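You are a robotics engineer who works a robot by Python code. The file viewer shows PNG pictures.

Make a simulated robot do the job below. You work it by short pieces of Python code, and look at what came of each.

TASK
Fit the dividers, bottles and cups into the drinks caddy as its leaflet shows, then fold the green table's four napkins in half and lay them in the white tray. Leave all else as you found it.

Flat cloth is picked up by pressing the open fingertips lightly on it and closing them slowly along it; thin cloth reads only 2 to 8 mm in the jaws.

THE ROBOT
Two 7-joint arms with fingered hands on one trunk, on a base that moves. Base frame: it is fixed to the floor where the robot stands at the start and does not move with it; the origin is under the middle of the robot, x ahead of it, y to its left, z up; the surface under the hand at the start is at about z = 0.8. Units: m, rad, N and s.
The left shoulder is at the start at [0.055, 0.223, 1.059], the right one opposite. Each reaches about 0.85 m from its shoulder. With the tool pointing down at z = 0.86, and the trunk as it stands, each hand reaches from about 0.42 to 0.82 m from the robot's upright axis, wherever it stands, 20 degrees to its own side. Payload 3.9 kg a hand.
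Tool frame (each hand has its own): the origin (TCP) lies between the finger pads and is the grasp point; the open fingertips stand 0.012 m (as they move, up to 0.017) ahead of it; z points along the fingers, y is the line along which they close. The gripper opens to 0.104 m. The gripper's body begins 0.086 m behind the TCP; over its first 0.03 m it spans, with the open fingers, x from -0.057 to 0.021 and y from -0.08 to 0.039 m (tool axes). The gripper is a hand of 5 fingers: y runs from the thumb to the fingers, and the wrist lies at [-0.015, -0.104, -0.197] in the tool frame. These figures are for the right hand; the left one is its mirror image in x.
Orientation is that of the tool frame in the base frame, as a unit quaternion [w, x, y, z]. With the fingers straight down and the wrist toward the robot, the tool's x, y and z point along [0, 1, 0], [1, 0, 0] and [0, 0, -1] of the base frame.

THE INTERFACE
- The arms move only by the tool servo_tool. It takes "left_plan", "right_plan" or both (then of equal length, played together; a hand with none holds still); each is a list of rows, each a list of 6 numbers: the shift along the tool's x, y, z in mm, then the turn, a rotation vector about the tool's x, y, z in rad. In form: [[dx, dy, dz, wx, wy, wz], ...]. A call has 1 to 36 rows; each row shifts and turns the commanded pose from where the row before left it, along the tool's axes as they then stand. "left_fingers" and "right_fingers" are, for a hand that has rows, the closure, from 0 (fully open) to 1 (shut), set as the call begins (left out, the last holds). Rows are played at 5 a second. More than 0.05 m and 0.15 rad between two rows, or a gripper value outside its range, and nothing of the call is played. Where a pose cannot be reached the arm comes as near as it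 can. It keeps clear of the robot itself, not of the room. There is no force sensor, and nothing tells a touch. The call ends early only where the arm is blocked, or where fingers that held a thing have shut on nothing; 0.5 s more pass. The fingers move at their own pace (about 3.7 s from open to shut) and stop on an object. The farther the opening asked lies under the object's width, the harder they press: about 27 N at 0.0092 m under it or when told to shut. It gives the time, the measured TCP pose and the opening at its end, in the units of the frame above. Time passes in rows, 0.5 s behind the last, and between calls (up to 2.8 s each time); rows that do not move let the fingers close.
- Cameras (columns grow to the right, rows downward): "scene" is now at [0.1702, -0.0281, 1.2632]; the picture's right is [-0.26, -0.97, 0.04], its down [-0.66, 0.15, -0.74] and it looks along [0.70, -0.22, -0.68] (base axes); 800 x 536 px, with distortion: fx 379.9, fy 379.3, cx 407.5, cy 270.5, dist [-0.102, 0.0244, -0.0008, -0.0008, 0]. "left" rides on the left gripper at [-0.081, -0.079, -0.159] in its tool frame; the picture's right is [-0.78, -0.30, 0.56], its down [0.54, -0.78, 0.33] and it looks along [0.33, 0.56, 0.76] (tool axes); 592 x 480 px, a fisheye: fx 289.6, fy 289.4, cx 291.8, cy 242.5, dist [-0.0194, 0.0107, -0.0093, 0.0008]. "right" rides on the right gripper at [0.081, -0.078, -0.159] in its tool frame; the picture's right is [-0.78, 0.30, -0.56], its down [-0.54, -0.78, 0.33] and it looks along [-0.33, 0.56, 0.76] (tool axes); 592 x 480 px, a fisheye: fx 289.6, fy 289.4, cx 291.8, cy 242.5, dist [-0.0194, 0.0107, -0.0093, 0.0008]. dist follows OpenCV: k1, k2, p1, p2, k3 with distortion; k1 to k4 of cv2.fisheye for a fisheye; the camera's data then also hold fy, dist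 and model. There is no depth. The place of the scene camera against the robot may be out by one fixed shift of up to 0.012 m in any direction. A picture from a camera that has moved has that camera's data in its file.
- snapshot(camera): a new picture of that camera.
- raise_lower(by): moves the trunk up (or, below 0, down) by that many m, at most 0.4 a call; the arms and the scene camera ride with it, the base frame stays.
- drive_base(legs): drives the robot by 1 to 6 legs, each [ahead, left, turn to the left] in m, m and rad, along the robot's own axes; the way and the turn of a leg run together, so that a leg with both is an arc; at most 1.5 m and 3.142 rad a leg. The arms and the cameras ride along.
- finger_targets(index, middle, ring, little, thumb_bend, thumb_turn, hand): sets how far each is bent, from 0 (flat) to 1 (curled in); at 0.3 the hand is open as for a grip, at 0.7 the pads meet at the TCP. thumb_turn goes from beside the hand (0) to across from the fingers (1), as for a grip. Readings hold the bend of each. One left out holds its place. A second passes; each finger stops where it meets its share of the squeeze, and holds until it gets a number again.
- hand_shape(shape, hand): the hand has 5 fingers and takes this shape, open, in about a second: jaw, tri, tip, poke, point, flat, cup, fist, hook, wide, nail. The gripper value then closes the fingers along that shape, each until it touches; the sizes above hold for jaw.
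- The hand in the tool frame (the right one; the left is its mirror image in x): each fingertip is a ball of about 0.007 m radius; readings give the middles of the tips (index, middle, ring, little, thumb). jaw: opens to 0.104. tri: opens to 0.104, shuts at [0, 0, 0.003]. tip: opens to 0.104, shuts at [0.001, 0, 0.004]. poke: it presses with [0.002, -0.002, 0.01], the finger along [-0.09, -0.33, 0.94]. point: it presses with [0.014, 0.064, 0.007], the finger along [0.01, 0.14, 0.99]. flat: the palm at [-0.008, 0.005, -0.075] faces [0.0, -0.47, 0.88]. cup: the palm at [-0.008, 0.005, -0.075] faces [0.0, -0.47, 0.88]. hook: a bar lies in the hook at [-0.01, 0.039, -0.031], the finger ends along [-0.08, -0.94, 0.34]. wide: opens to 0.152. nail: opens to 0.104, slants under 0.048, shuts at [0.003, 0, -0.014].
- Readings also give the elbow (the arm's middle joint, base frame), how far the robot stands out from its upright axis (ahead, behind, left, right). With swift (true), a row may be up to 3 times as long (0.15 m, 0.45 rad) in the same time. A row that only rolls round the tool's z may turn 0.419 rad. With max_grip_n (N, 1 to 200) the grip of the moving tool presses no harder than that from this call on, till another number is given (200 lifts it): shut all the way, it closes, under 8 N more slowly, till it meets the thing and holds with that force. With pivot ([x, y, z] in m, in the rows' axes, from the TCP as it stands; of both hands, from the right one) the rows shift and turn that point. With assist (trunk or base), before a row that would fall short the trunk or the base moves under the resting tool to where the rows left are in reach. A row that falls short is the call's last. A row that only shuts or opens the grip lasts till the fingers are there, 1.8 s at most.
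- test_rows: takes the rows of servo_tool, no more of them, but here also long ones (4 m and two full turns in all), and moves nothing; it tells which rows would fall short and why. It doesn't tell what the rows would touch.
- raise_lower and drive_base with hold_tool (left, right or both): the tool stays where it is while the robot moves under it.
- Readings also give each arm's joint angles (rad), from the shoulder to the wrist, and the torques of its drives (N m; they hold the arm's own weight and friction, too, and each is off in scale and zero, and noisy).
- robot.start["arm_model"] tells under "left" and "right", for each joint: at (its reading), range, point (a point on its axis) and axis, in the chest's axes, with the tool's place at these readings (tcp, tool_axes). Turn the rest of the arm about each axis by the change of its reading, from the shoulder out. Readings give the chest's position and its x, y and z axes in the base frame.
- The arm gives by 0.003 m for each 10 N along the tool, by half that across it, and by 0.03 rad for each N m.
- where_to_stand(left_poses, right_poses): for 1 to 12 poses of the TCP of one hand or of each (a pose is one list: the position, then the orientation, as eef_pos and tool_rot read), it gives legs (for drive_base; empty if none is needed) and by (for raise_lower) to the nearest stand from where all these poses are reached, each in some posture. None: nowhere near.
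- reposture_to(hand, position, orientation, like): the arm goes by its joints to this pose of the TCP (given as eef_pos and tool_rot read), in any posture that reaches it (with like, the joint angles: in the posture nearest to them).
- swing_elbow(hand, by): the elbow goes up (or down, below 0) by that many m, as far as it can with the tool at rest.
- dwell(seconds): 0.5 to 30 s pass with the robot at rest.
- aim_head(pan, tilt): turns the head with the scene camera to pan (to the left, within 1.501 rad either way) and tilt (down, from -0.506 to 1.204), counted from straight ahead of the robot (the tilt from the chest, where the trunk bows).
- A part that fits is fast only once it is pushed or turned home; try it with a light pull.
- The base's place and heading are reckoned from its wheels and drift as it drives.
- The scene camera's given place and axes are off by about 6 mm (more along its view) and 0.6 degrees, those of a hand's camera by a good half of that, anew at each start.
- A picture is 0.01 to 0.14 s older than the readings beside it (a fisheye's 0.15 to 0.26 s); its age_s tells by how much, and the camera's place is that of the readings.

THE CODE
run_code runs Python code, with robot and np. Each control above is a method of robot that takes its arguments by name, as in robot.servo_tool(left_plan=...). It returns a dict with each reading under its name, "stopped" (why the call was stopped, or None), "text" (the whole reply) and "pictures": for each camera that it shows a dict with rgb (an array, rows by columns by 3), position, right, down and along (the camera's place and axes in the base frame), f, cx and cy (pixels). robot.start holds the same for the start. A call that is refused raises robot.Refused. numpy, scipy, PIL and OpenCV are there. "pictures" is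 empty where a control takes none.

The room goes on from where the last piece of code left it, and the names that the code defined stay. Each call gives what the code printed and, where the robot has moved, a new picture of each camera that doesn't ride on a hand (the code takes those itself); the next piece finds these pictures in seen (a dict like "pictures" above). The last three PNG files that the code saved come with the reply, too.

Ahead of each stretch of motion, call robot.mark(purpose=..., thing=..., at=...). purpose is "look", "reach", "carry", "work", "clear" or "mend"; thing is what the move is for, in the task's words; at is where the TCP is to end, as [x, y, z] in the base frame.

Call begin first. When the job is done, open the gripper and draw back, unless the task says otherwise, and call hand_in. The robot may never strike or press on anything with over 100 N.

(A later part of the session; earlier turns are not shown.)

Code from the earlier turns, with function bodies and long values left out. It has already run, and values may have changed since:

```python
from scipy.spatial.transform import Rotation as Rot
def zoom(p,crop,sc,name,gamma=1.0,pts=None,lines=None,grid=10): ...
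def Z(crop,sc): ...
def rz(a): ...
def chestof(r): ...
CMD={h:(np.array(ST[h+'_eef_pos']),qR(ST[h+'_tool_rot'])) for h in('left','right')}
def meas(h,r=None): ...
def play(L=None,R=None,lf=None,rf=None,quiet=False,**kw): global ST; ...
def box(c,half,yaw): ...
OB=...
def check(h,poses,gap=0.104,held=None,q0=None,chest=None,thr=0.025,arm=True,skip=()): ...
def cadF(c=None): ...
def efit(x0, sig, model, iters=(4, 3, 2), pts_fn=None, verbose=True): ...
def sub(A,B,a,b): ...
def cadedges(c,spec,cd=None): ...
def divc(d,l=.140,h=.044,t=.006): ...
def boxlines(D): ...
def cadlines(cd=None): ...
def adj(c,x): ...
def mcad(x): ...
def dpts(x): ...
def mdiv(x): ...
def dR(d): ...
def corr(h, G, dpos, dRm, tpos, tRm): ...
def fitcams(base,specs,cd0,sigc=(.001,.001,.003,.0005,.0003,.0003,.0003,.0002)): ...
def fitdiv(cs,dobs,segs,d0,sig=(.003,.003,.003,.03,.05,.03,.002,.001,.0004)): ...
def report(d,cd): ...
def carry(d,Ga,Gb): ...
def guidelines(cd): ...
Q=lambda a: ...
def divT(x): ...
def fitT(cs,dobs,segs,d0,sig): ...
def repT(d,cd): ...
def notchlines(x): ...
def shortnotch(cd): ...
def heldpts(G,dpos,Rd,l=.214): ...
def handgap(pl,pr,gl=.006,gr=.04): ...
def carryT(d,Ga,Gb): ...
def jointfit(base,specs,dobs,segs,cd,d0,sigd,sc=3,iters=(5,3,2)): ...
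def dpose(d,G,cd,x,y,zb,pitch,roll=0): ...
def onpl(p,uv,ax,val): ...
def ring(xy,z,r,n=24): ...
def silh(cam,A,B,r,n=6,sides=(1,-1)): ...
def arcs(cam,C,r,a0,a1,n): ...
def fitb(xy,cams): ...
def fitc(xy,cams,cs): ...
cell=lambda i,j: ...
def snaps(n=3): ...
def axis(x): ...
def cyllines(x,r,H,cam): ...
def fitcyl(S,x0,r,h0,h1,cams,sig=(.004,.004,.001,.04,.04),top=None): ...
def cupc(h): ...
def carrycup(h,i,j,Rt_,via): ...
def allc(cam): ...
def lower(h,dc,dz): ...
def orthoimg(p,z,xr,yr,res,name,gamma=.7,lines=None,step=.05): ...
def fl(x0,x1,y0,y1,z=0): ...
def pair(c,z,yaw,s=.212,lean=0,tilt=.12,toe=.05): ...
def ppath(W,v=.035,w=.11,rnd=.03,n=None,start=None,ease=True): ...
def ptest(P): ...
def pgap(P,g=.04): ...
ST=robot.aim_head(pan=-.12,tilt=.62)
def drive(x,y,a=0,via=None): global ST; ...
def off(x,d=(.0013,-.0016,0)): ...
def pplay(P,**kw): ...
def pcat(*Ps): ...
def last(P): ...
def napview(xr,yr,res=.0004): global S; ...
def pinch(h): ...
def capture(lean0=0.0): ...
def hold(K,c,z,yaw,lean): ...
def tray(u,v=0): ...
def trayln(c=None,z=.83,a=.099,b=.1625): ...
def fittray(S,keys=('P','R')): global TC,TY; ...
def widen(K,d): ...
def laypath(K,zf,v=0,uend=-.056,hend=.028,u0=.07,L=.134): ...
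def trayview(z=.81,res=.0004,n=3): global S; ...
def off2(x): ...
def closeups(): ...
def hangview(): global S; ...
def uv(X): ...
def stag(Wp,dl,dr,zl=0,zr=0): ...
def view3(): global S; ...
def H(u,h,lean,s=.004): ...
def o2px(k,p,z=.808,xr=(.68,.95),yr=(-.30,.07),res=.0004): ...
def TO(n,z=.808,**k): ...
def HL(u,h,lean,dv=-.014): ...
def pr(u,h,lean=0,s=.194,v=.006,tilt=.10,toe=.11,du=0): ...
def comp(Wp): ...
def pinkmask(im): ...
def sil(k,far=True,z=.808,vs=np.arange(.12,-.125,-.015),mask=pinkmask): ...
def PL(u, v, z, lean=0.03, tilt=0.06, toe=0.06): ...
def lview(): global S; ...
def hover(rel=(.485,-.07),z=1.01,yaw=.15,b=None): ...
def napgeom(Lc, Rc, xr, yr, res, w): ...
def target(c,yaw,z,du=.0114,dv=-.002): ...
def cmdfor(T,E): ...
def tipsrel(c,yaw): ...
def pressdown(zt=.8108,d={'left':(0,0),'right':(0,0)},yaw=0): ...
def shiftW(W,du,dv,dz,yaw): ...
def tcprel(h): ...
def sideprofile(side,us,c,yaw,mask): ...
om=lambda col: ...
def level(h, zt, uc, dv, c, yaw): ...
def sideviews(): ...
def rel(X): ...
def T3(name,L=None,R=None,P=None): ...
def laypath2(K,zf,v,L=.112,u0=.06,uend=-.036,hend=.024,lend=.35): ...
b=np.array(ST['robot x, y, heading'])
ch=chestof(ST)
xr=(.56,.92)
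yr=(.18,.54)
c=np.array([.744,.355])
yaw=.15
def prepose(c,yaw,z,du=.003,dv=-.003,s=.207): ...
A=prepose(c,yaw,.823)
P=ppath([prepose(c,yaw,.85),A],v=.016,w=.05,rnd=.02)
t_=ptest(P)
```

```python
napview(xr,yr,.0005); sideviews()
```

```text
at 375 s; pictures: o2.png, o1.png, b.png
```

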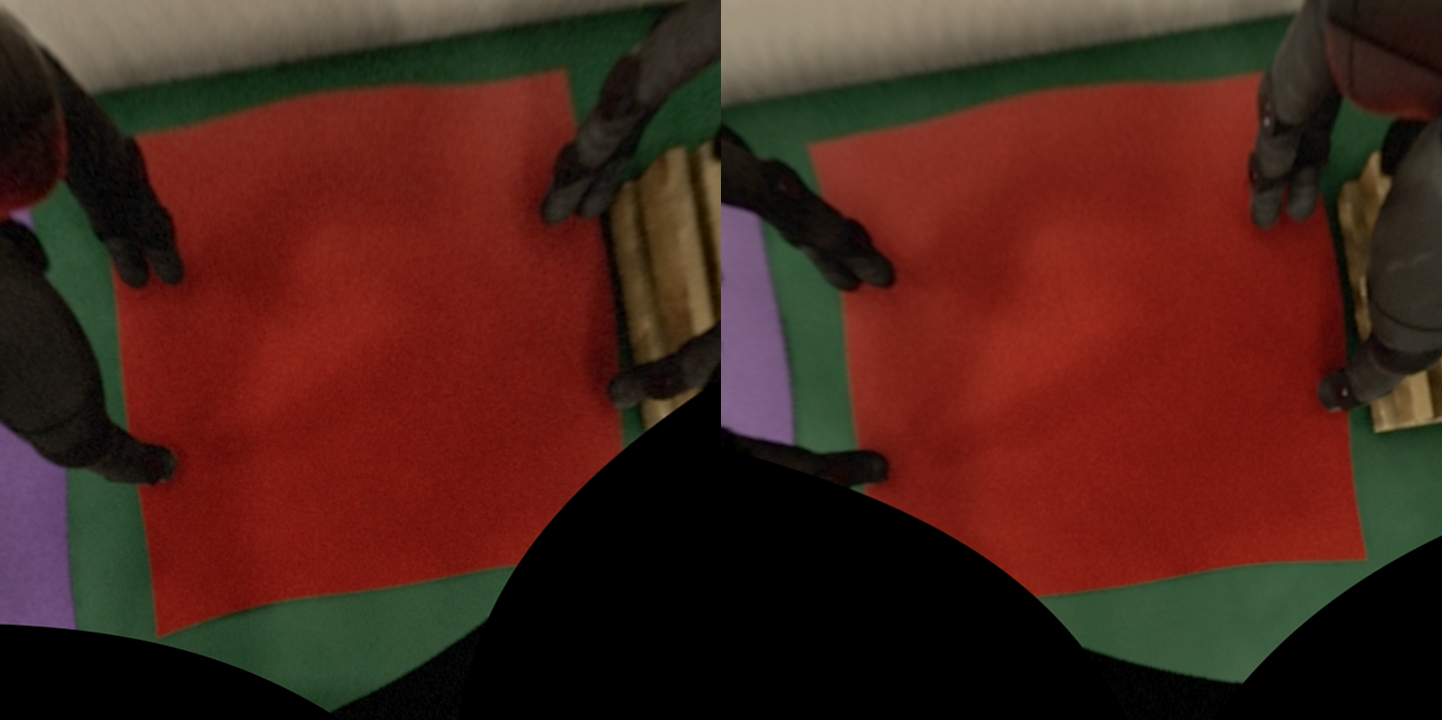

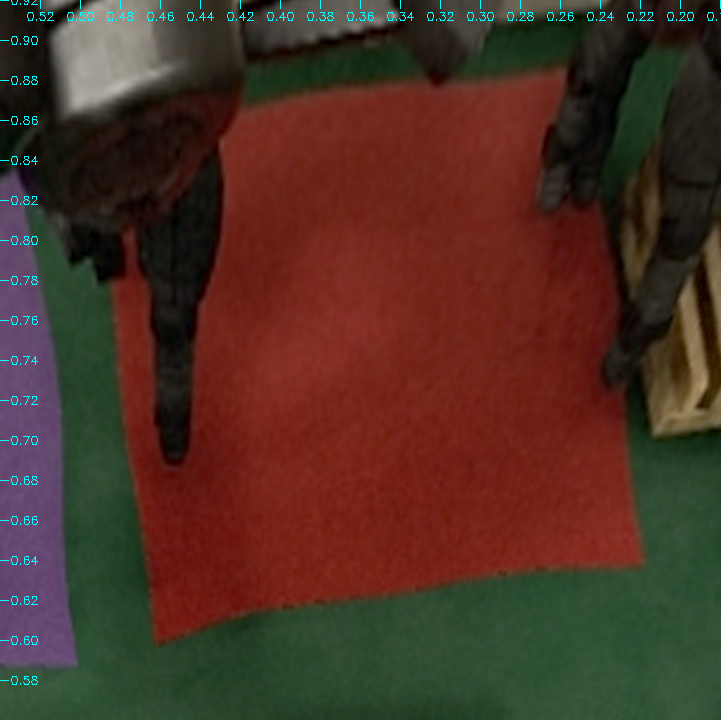

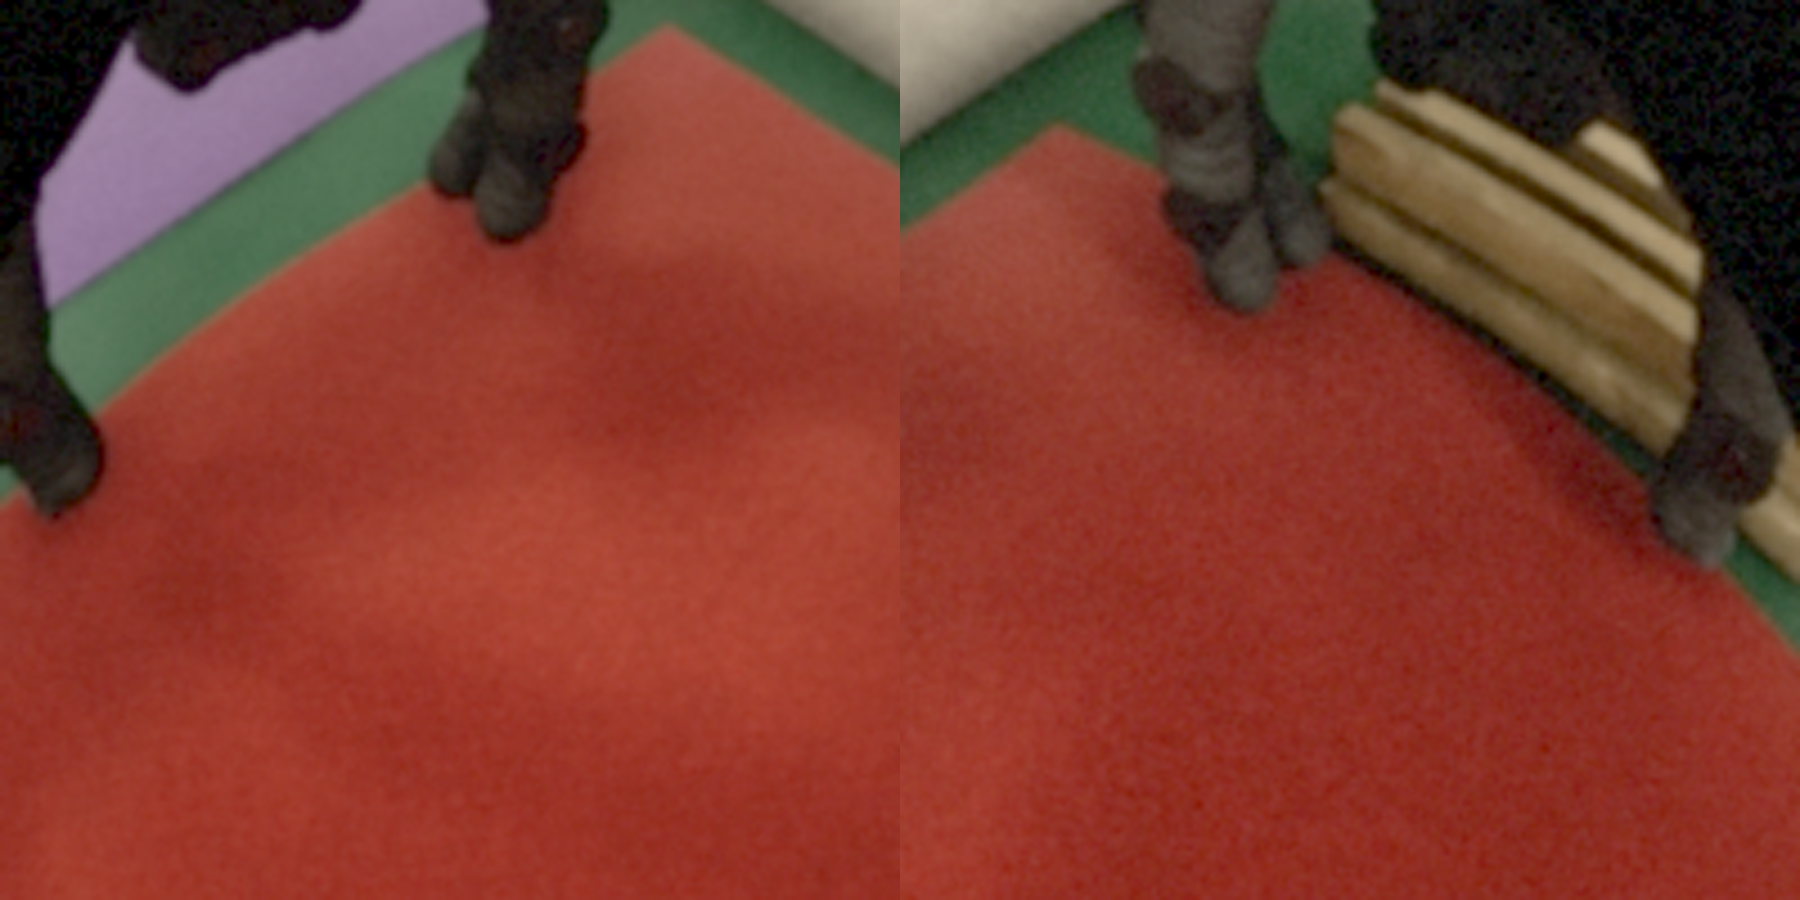

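```python
W={'left':level('left',.808,.002,.003,c,yaw),'right':level('right',.808,.002,.003,c,yaw)}
pplay(ppath([W],n=5))
tipsrel(c,yaw); print({k:ST[k] for k in ST if 'fingertips' in k or 'gap' in k})
```

```text
left level by 0.0019
right level by -0.0171
left pos [0.7309 0.4586 0.8122] err mm [-0.9  0.8  0.7] rot err [ 0.002 -0.003 -0.004] gap 0.0698 elbow [0.466, 0.737, 1.063] 
   q [1.751, 0.171, -1.775, 1.293, 1.005, -1.112, 1.365] tq [18.87, 0.13, 3.87, -0.35, -0.64, 0.14, -0.15]
right pos [0.7622 0.2546 0.8123] err mm [0.1 1.5 2.7] rot err [-0.003  0.001 -0.008] gap 0.0696 elbow [0.418, 0.082, 1.143] 
   q [-1.061, 2.548, 0.759, 1.346, 1.744, -0.442, 0.524] tq [15.97, 2.8, 5.37, -2.42, -0.01, 0.44, 0.03]
left [array([0.045 , 0.0911, 0.8095]), array([0.0472, 0.1069, 0.8087]), array([-0.0413,  0.109 ,  0.8087])]
right [array([ 0.0435, -0.0884,  0.8096]), array([ 0.0469, -0.1065,  0.8087]), array([-0.0407, -0.1072,  0.8079])]
{'left_finger_gap': 0.0698, 'left_fingertips': [[-0.0082, 0.0437, 0.0039], [0.0078, 0.044, 0.0038], [0.025, -0.007, -0.0554], [0.0355, -0.008, -0.0623], [-0.0003, -0.0441, 0.0028]], 'right_finger_gap': 0.0696, 'right_fingertips': [[0.0092, 0.0416, 0.004], [-0.0092, 0.0431, 0.0039], [-0.0257, -0.0065, -0.0542], [-0.0363, -0.0084, -0.0622], [-0.0009, -0.0441, 0.0035]]}
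at 377 s; pictures: scene
```

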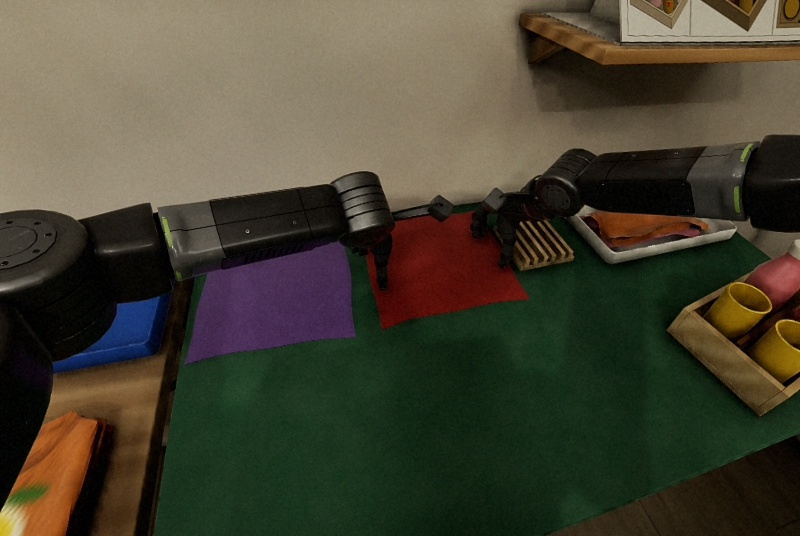

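```python
def leanby(h,a):
    m=pinch(h); Q=Rot.from_rotvec(-a*(rz(yaw)@[0,1,0])).as_matrix()
    return (m+Q@(CMD[h][0]-m),Q@CMD[h][1])
robot.mark(purpose='work',thing='red napkin',at=meas('right')[0].tolist())
Wr=leanby('right',-.009)
try:
    play(L=[CMD['left']]*16,R=[Wr]*16,lf=1.,rf=1.,max_grip_n=7)
except RuntimeError as e: print('stop',e)
tipsrel(c,yaw); print({k:ST[k] for k in ST if 'fingertips' in k or 'gap' in k})
```

```text
left pos [0.7303 0.4584 0.8134] err mm [-1.5  0.6  1.9] rot err [ 0.003 -0.001 -0.003] gap 0.0 elbow [0.466, 0.737, 1.064] 
   q [1.752, 0.171, -1.773, 1.293, 1.009, -1.114, 1.361] tq [17.37, 0.31, 3.51, -1.03, -0.68, 0.01, -0.24]
right pos [0.7621 0.256  0.8125] err mm [-0.   2.9  2.9] rot err [ 0.001 -0.002 -0.008] gap 0.0038 elbow [0.419, 0.082, 1.141] 
   q [-1.068, 2.55, 0.771, 1.337, 1.761, -0.454, 0.504] tq [16.19, 1.23, 4.82, -2.92, -0.18, 0.25, -0.06]
left [array([0.0007, 0.0959, 0.8097]), array([0.0137, 0.1105, 0.8093]), array([-0.0053,  0.1051,  0.8091])]
right [array([ 0.0011, -0.0927,  0.811 ]), array([ 0.0122, -0.1092,  0.8088]), array([-0.0123, -0.102 ,  0.8094])]
{'left_finger_gap': 0.0, 'left_fingertips': [[-0.0082, -0.0003, 0.0042], [0.0077, 0.011, 0.0038], [0.025, -0.007, -0.0554], [0.0355, -0.008, -0.0623], [0.0002, -0.0073, 0.0042]], 'right_finger_gap': 0.0038, 'right_fingertips': [[0.0079, -0.0012, 0.002], [-0.0097, 0.0081, 0.0032], [-0.0247, -0.0069, -0.0575], [-0.036, -0.0079, -0.0627], [0.0, -0.0155, 0.0029]]}
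at 380 s; pictures: scene
```

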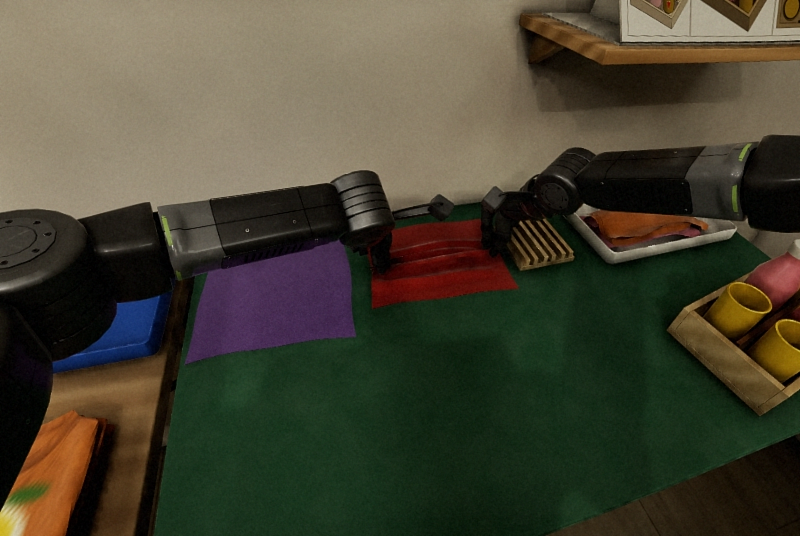

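```python
napview(xr,yr,.0005); sideviews()
```

```text
at 380 s; pictures: o2.png, o1.png, b.png
```

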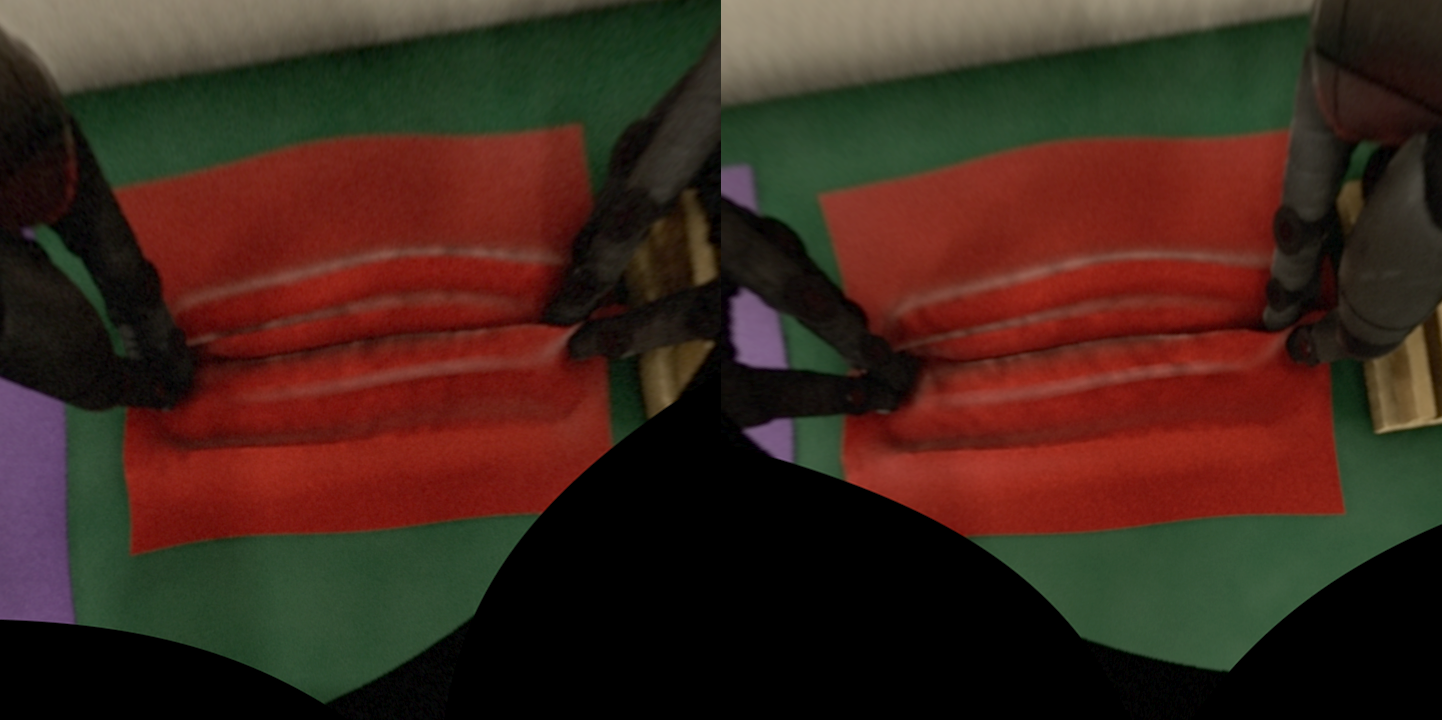

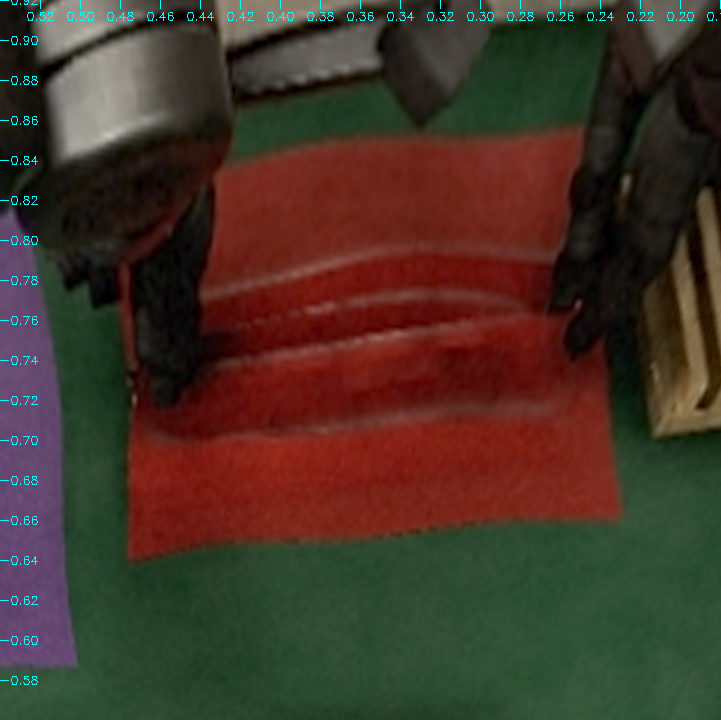

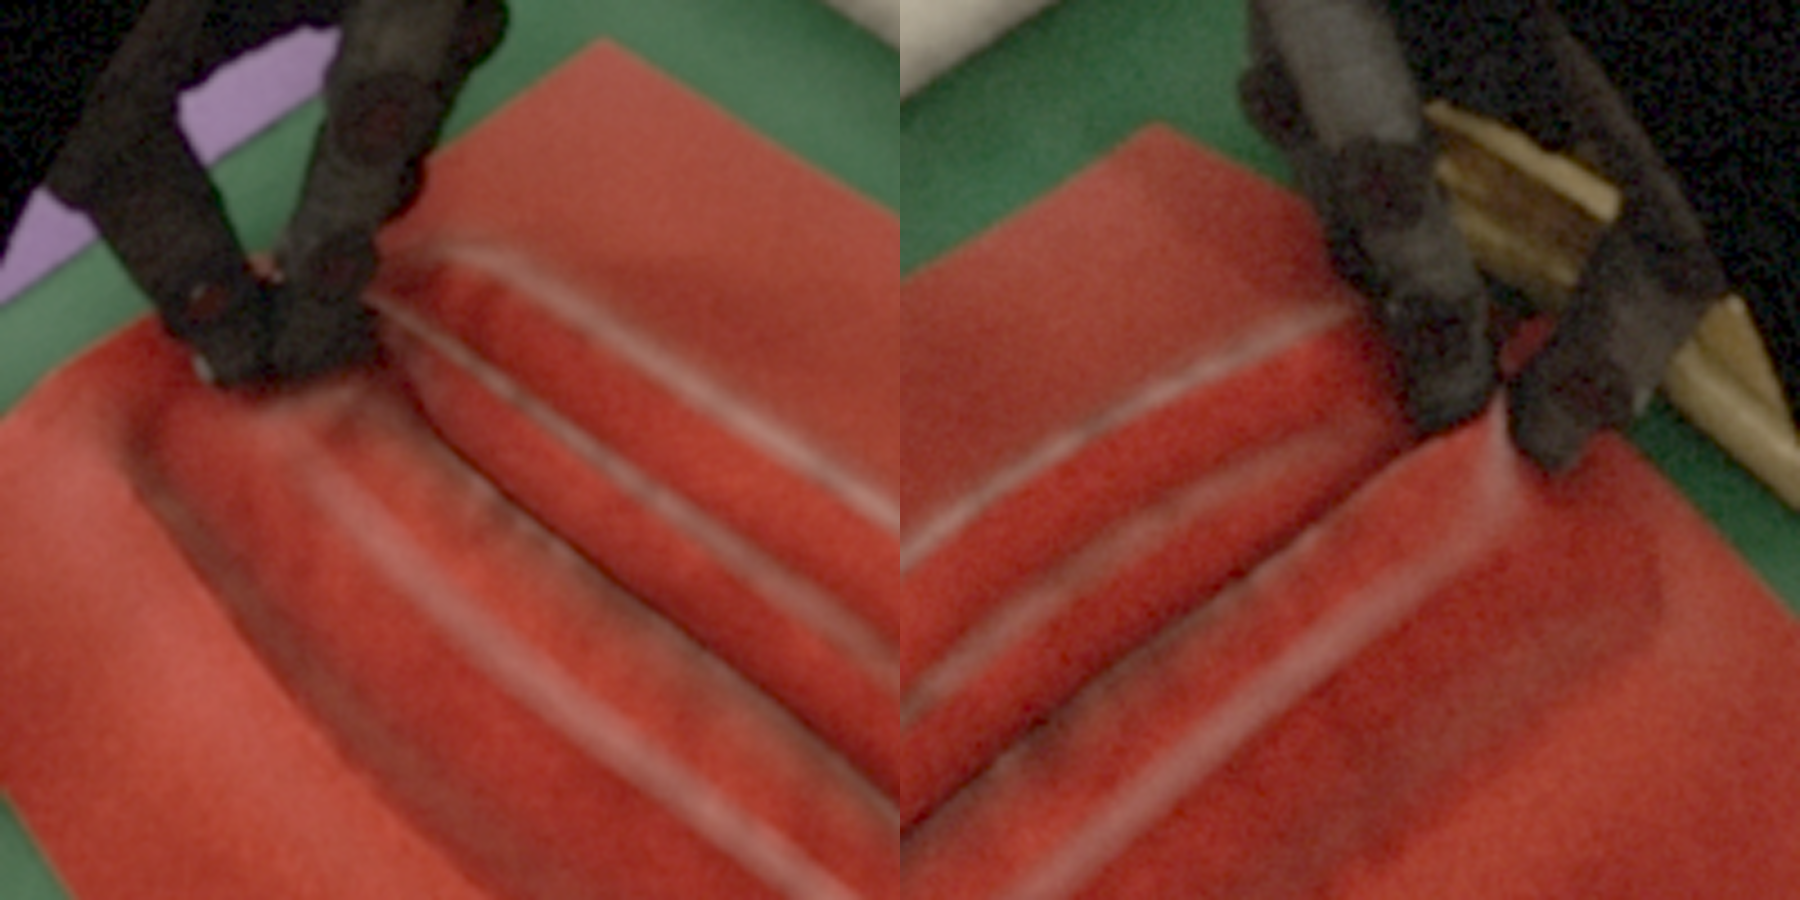

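```python
robot.mark(purpose='work',thing='red napkin',at=(meas('right')[0]+[0,0,.035]).tolist())
try:
    pplay({h:[CMD[h]] for h in CMD},lf=1.,rf=1.,max_grip_n=12,quiet=True)
except RuntimeError as e: print('stop',e)
print({k:ST[k] for k in ST if 'fingertips' in k or 'gap' in k})
W={h:shiftW(CMD[h],0,(.001 if h=='left' else -.001),.037,yaw) for h in CMD}
try:
    pplay(ppath([W],v=.009))
except RuntimeError as e: print('stop',e)
tipsrel(c,yaw); print({k:ST[k] for k in ST if 'fingertips' in k or 'gap' in k})
```

```text
{'left_finger_gap': 0.0, 'left_fingertips': [[-0.0093, 0.0004, 0.0038], [0.008, 0.0101, 0.004], [0.0251, -0.0069, -0.0615], [0.0362, -0.0072, -0.0666], [0.0015, -0.004, 0.0028]], 'right_finger_gap': 0.0016, 'right_fingertips': [[0.0092, -0.0012, 0.003], [-0.0087, 0.0048, 0.0021], [-0.0246, -0.0067, -0.064], [-0.0354, -0.0072, -0.0686], [0.0003, -0.0121, 0.0018]]}
left pos [0.731  0.4597 0.8479] err mm [-0.6  0.9 -0.6] rot err [ 0.003 -0.001 -0.003] gap 0.0 elbow [0.465, 0.741, 1.084] 
   q [1.815, 0.182, -1.752, 1.311, 1.068, -1.15, 1.332] tq [19.46, 0.37, 4.57, -0.88, -0.94, -0.09, -0.19]
right pos [0.7619 0.2538 0.8474] err mm [-0.4  1.7  0.8] rot err [ 0.     0.001 -0.008] gap 0.0 elbow [0.41, 0.076, 1.156] 
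   q [-1.007, 2.527, 0.801, 1.353, 1.803, -0.527, 0.463] tq [18.43, 1.26, 5.57, -3.22, -0.45, 0.69, 0.06]
left [array([0.0022, 0.096 , 0.8446]), array([0.0135, 0.113 , 0.844 ]), array([-0.0004,  0.106 ,  0.8455])]
right [array([ 0.0021, -0.0932,  0.8445]), array([ 0.0062, -0.1128,  0.8457]), array([-0.0079, -0.1029,  0.8459])]
{'left_finger_gap': 0.0, 'left_fingertips': [[-0.0093, 0.0004, 0.0038], [0.0089, 0.0097, 0.0036], [0.0256, -0.004, -0.0658], [0.0374, -0.0061, -0.0706], [0.0003, -0.0033, 0.0023]], 'right_finger_gap': 0.0, 'right_fingertips': [[0.0093, 0.0005, 0.0035], [-0.0105, 0.0026, 0.0011], [-0.0252, -0.0041, -0.066], [-0.0367, -0.0058, -0.0711], [0.0008, -0.0105, 0.0014]]}
at 383 s; pictures: scene
```

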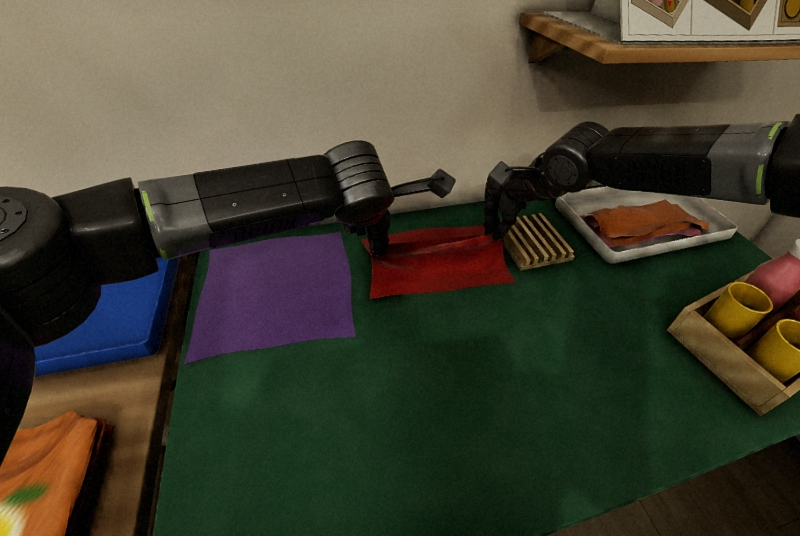

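```python
napview(xr,yr,.0005); sideviews()
```

```text
at 383 s; pictures: o2.png, o1.png, b.png
```

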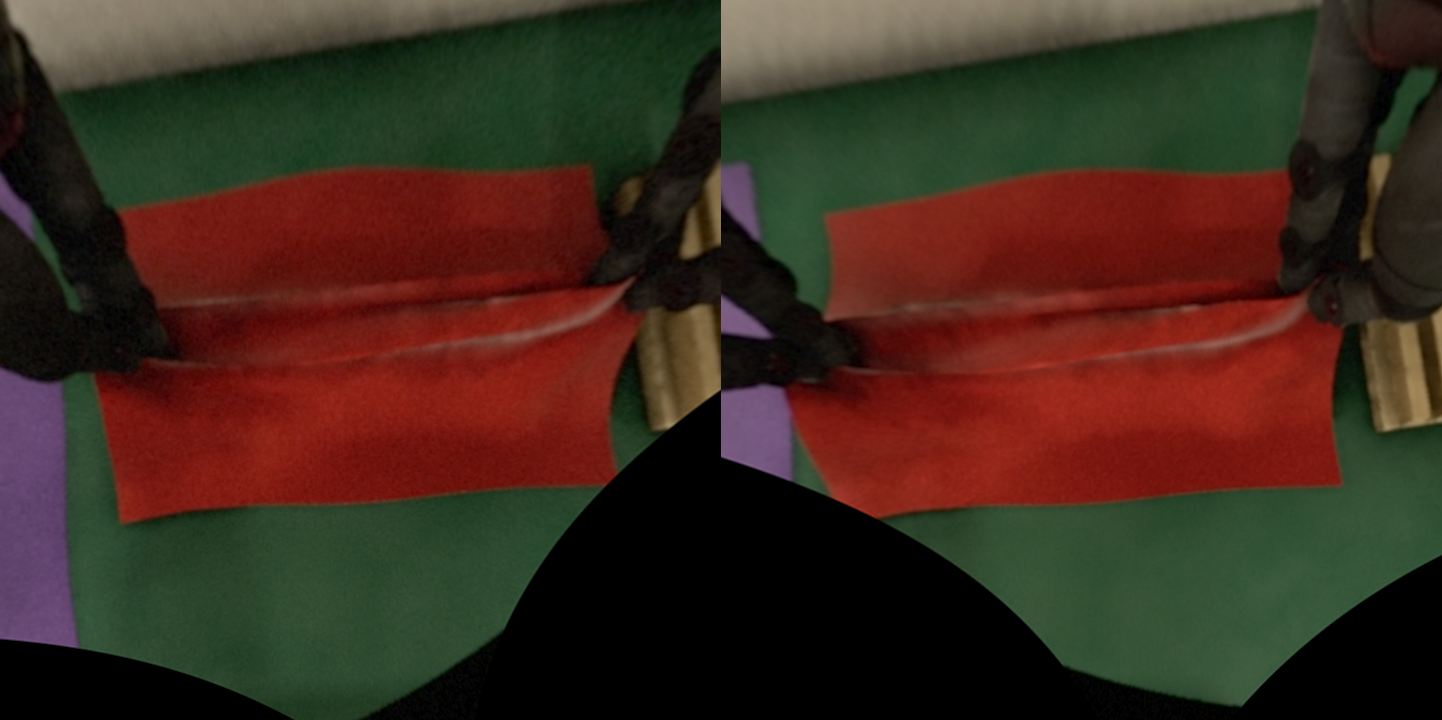

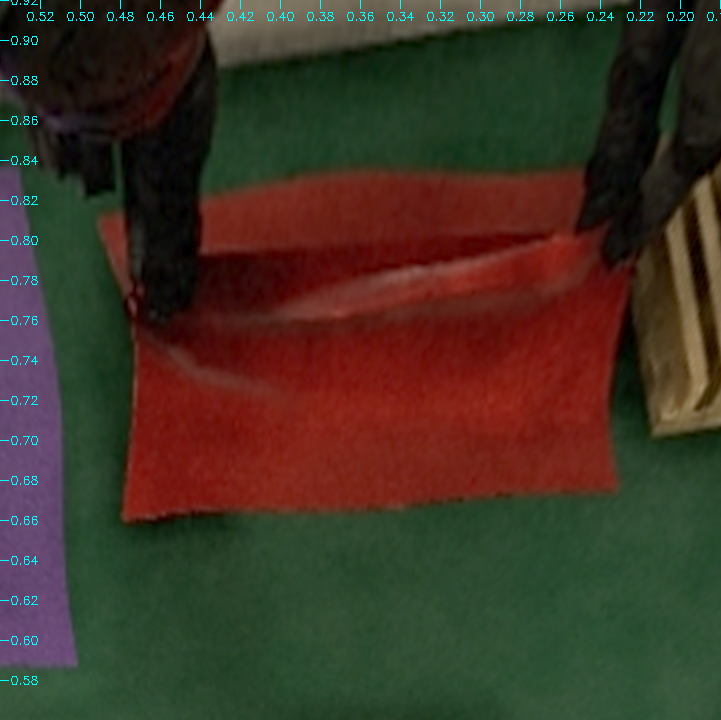

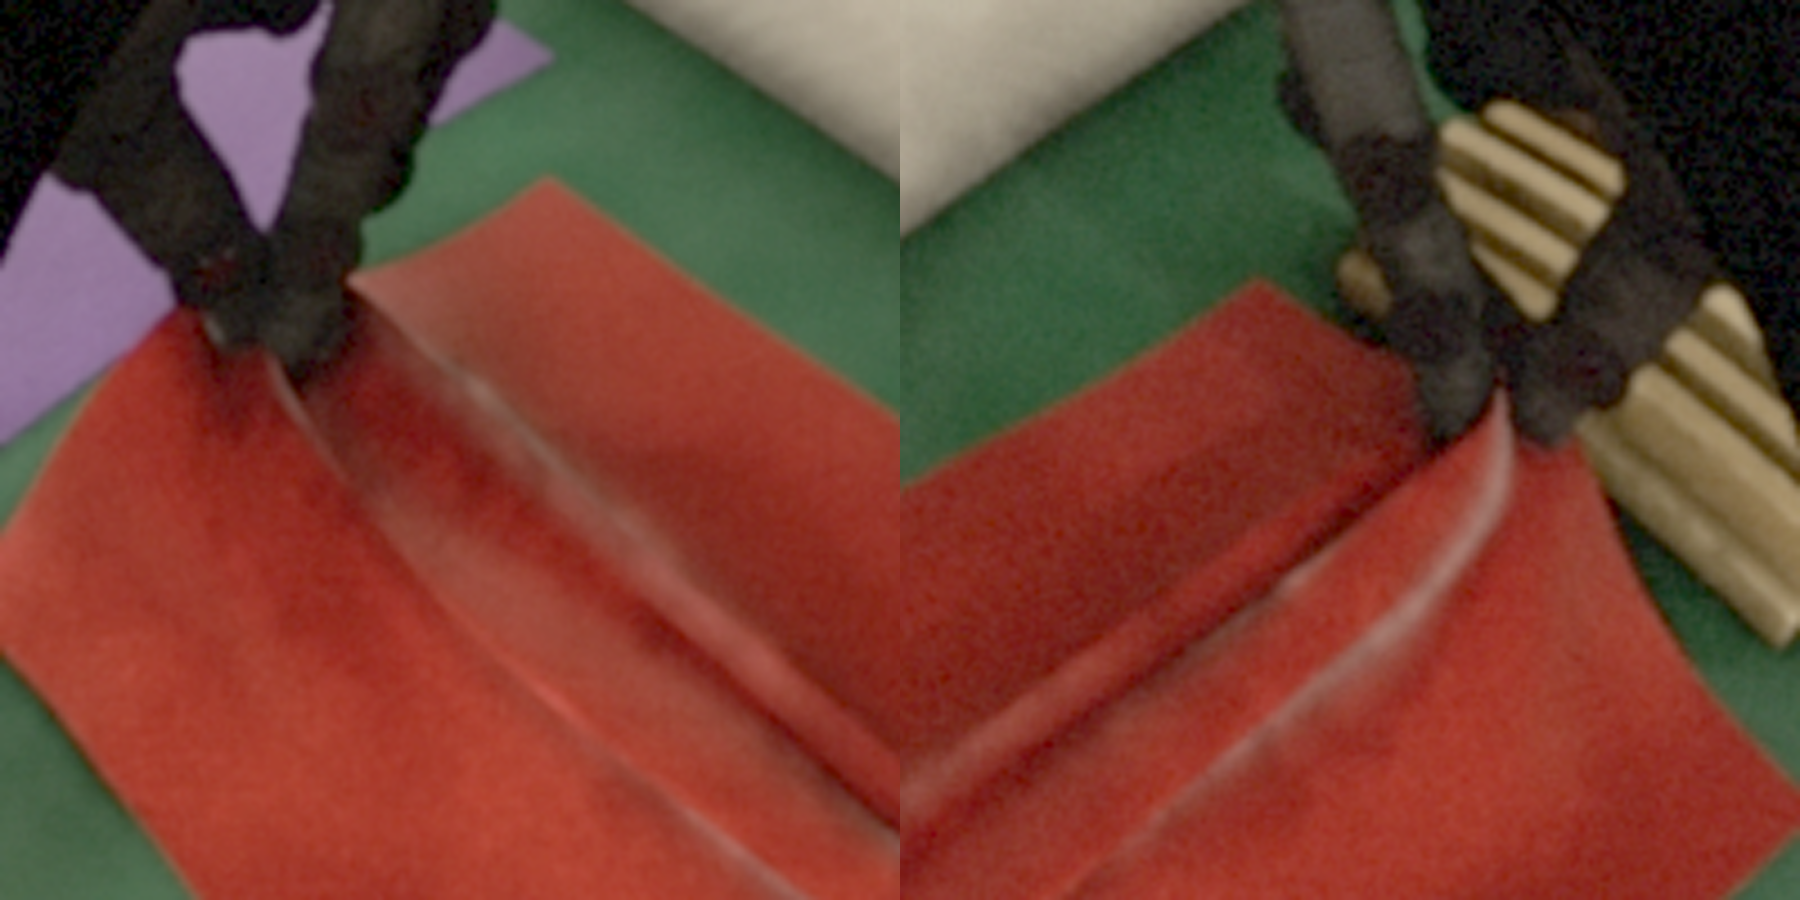

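```python
W={h:shiftW(CMD[h],0,(.002 if h=='left' else -.002),.035,yaw) for h in CMD}
try:
    pplay(ppath([W],v=.012))
except RuntimeError as e: print('stop',e)
tipsrel(c,yaw); print({k:ST[k] for k in ST if 'fingertips' in k or 'gap' in k})
```

```text
left pos [0.7306 0.4606 0.8839] err mm [-0.7 -0.2  0.4] rot err [ 0.    -0.001 -0.004] gap 0.0 elbow [0.463, 0.743, 1.1] 
   q [1.862, 0.19, -1.709, 1.314, 1.115, -1.201, 1.288] tq [19.89, 2.46, 4.33, -1.08, -0.99, -0.43, -0.28]
right pos [0.762  0.2514 0.8829] err mm [-0.6  1.3  1.3] rot err [ 0.002  0.002 -0.008] gap 0.0 elbow [0.402, 0.072, 1.168] 
   q [-0.956, 2.51, 0.836, 1.349, 1.85, -0.604, 0.414] tq [17.81, 1.28, 5.4, -4.3, -0.54, 0.39, -0.06]
left [array([0.0019, 0.0969, 0.8807]), array([0.0132, 0.1139, 0.8799]), array([-0.0007,  0.107 ,  0.8815])]
right [array([ 0.0019, -0.0956,  0.88  ]), array([ 0.006 , -0.1152,  0.8812]), array([-0.0082, -0.1053,  0.8815])]
{'left_finger_gap': 0.0, 'left_fingertips': [[-0.0093, 0.0004, 0.0038], [0.0089, 0.0097, 0.0036], [0.0256, -0.004, -0.0658], [0.0374, -0.0061, -0.0706], [0.0003, -0.0033, 0.0023]], 'right_finger_gap': 0.0, 'right_fingertips': [[0.0093, 0.0005, 0.0035], [-0.0105, 0.0026, 0.0011], [-0.0252, -0.0041, -0.066], [-0.0367, -0.0058, -0.0711], [0.0008, -0.0105, 0.0014]]}
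at 385 s; pictures: scene
```

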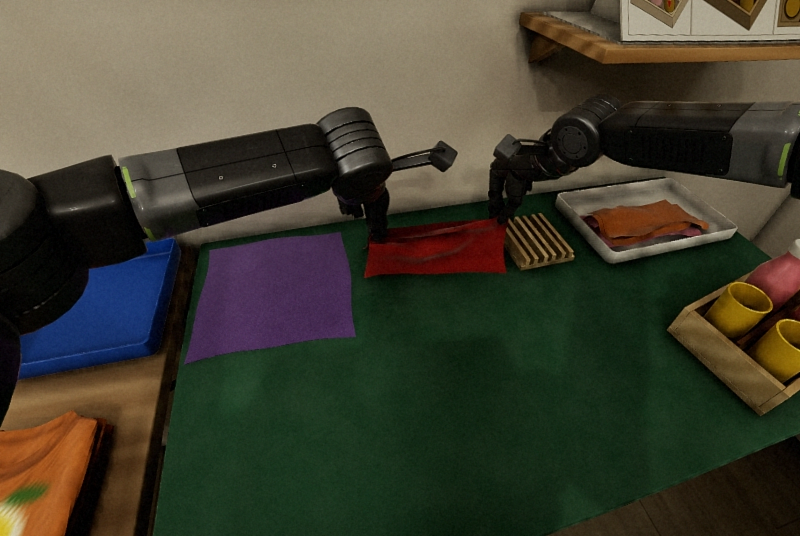

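```python
S=snaps(5)
zoom(S['L'],(260,60,592,440),3,'L.png',.5,grid=20)
zoom(S['R'],(0,60,332,440),3,'R.png',.5,grid=20)
zoom(S['P'],(330,170,550,330),5,'P.png',.5,grid=20)
```

```text
at 385 s; pictures: L.png, R.png, P.png
```

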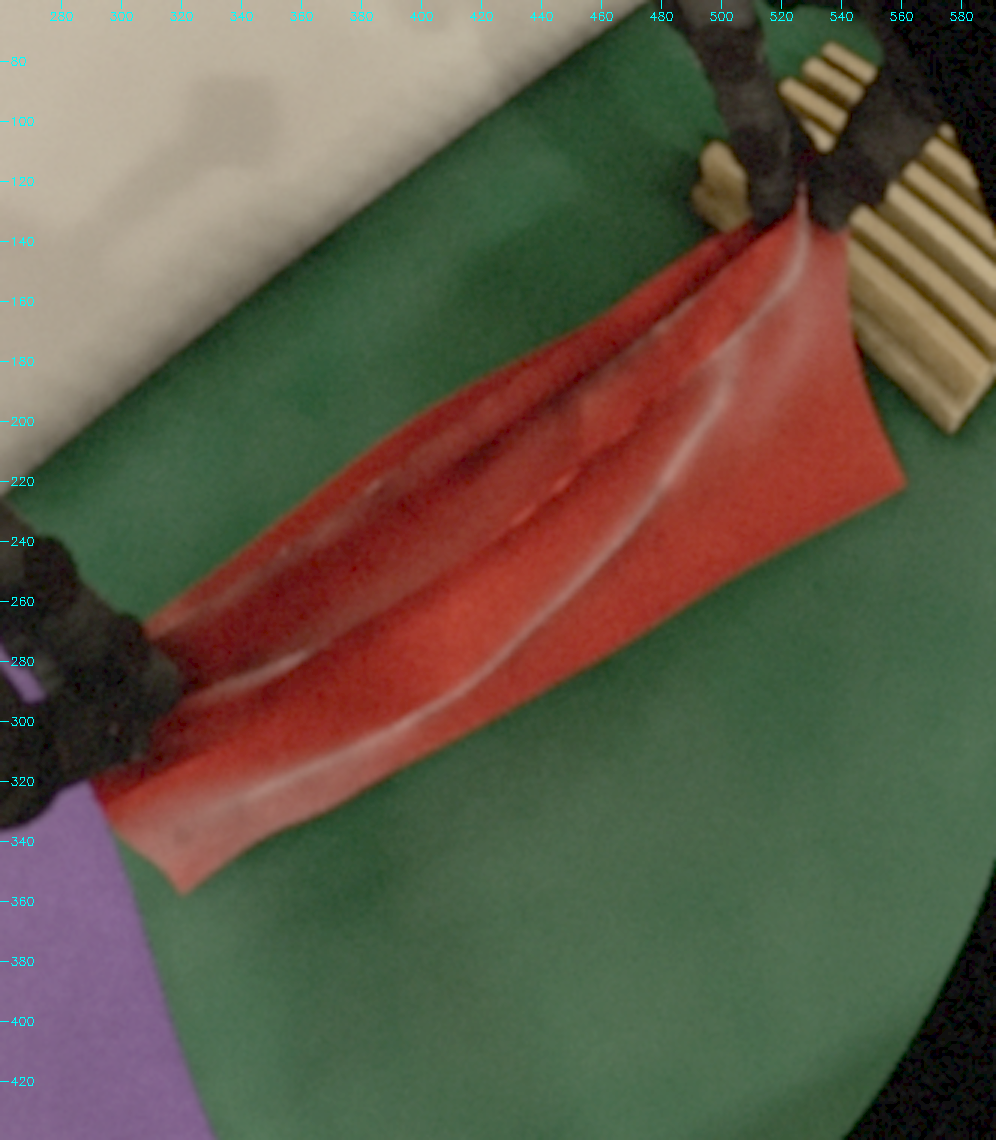

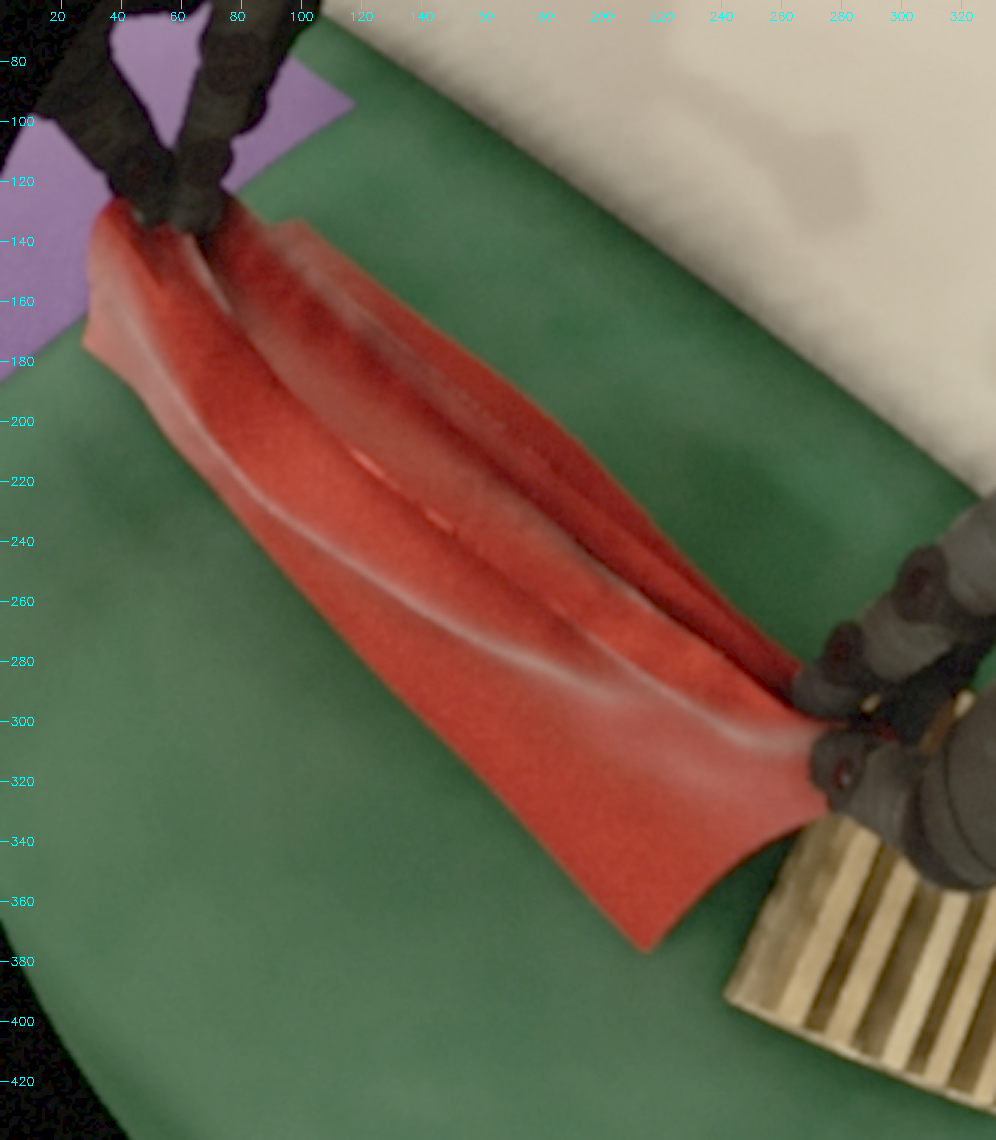

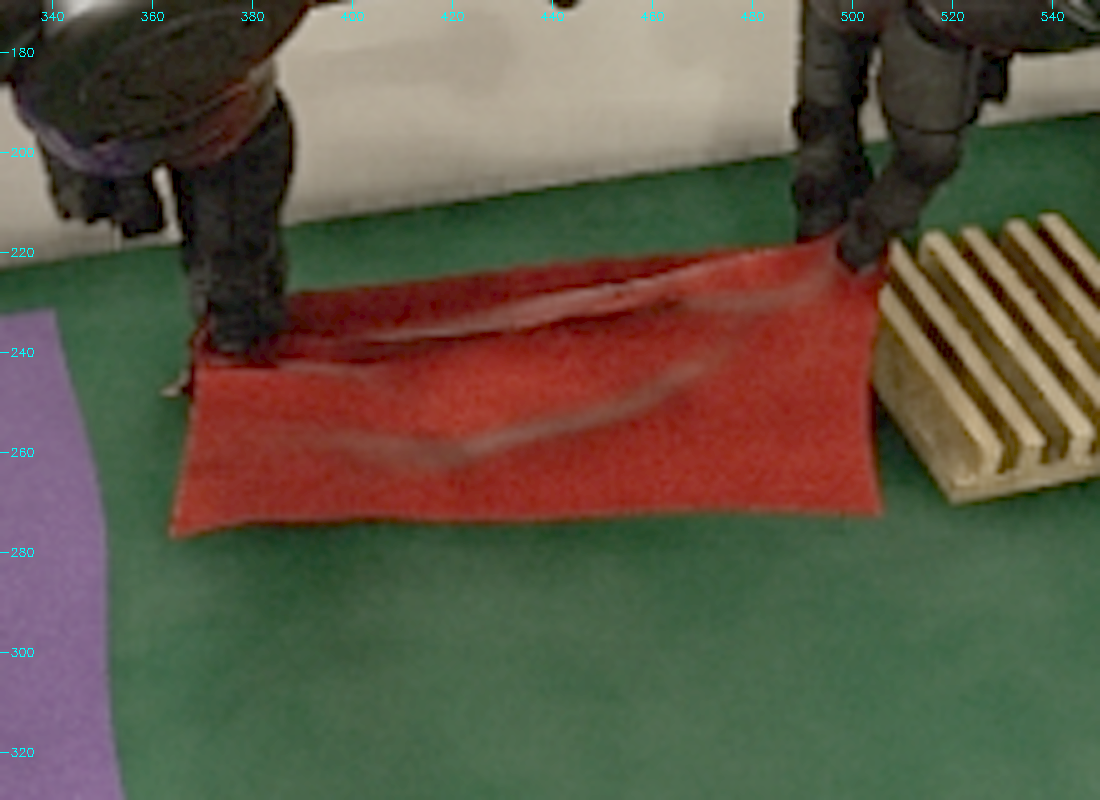

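```python
zl=Z((260,60),3); zr=Z((0,60),3); zp=Z((330,170),5)
T3('NL',(184,896),(82,345),(171,537)); T3('NR',(907,484),(646,954),(881,515)); T3('FL',None,(301,218),(162,394))
print(rel(pinch('left')),rel(pinch('right')))
closeups()
zoom(S['R'],(10,90,130,200),9,'R.png',.45,grid=0)
```

```text
NL [-0.0261  0.1367  0.8152] [array([ 0.3, -0.4]), array([-0.3, -0.5]), array([0.1, 0.2])] dist to pinches 0.0783 0.252
NR [-0.0593 -0.1091  0.8008] [array([-0.1,  0.5]), array([-0.4, -0.8]), array([ 0.5, -0.1])] dist to pinches 0.2381 0.0986
FL [0.0661 0.1265 0.7992] [array([-0.2,  0.8]), array([-0.3, -0.4])] dist to pinches 0.105 0.2552
[0.0034 0.1062 0.8809] [-0.0021 -0.1054  0.881 ]
at 385 s; pictures: a.png, R.png
```

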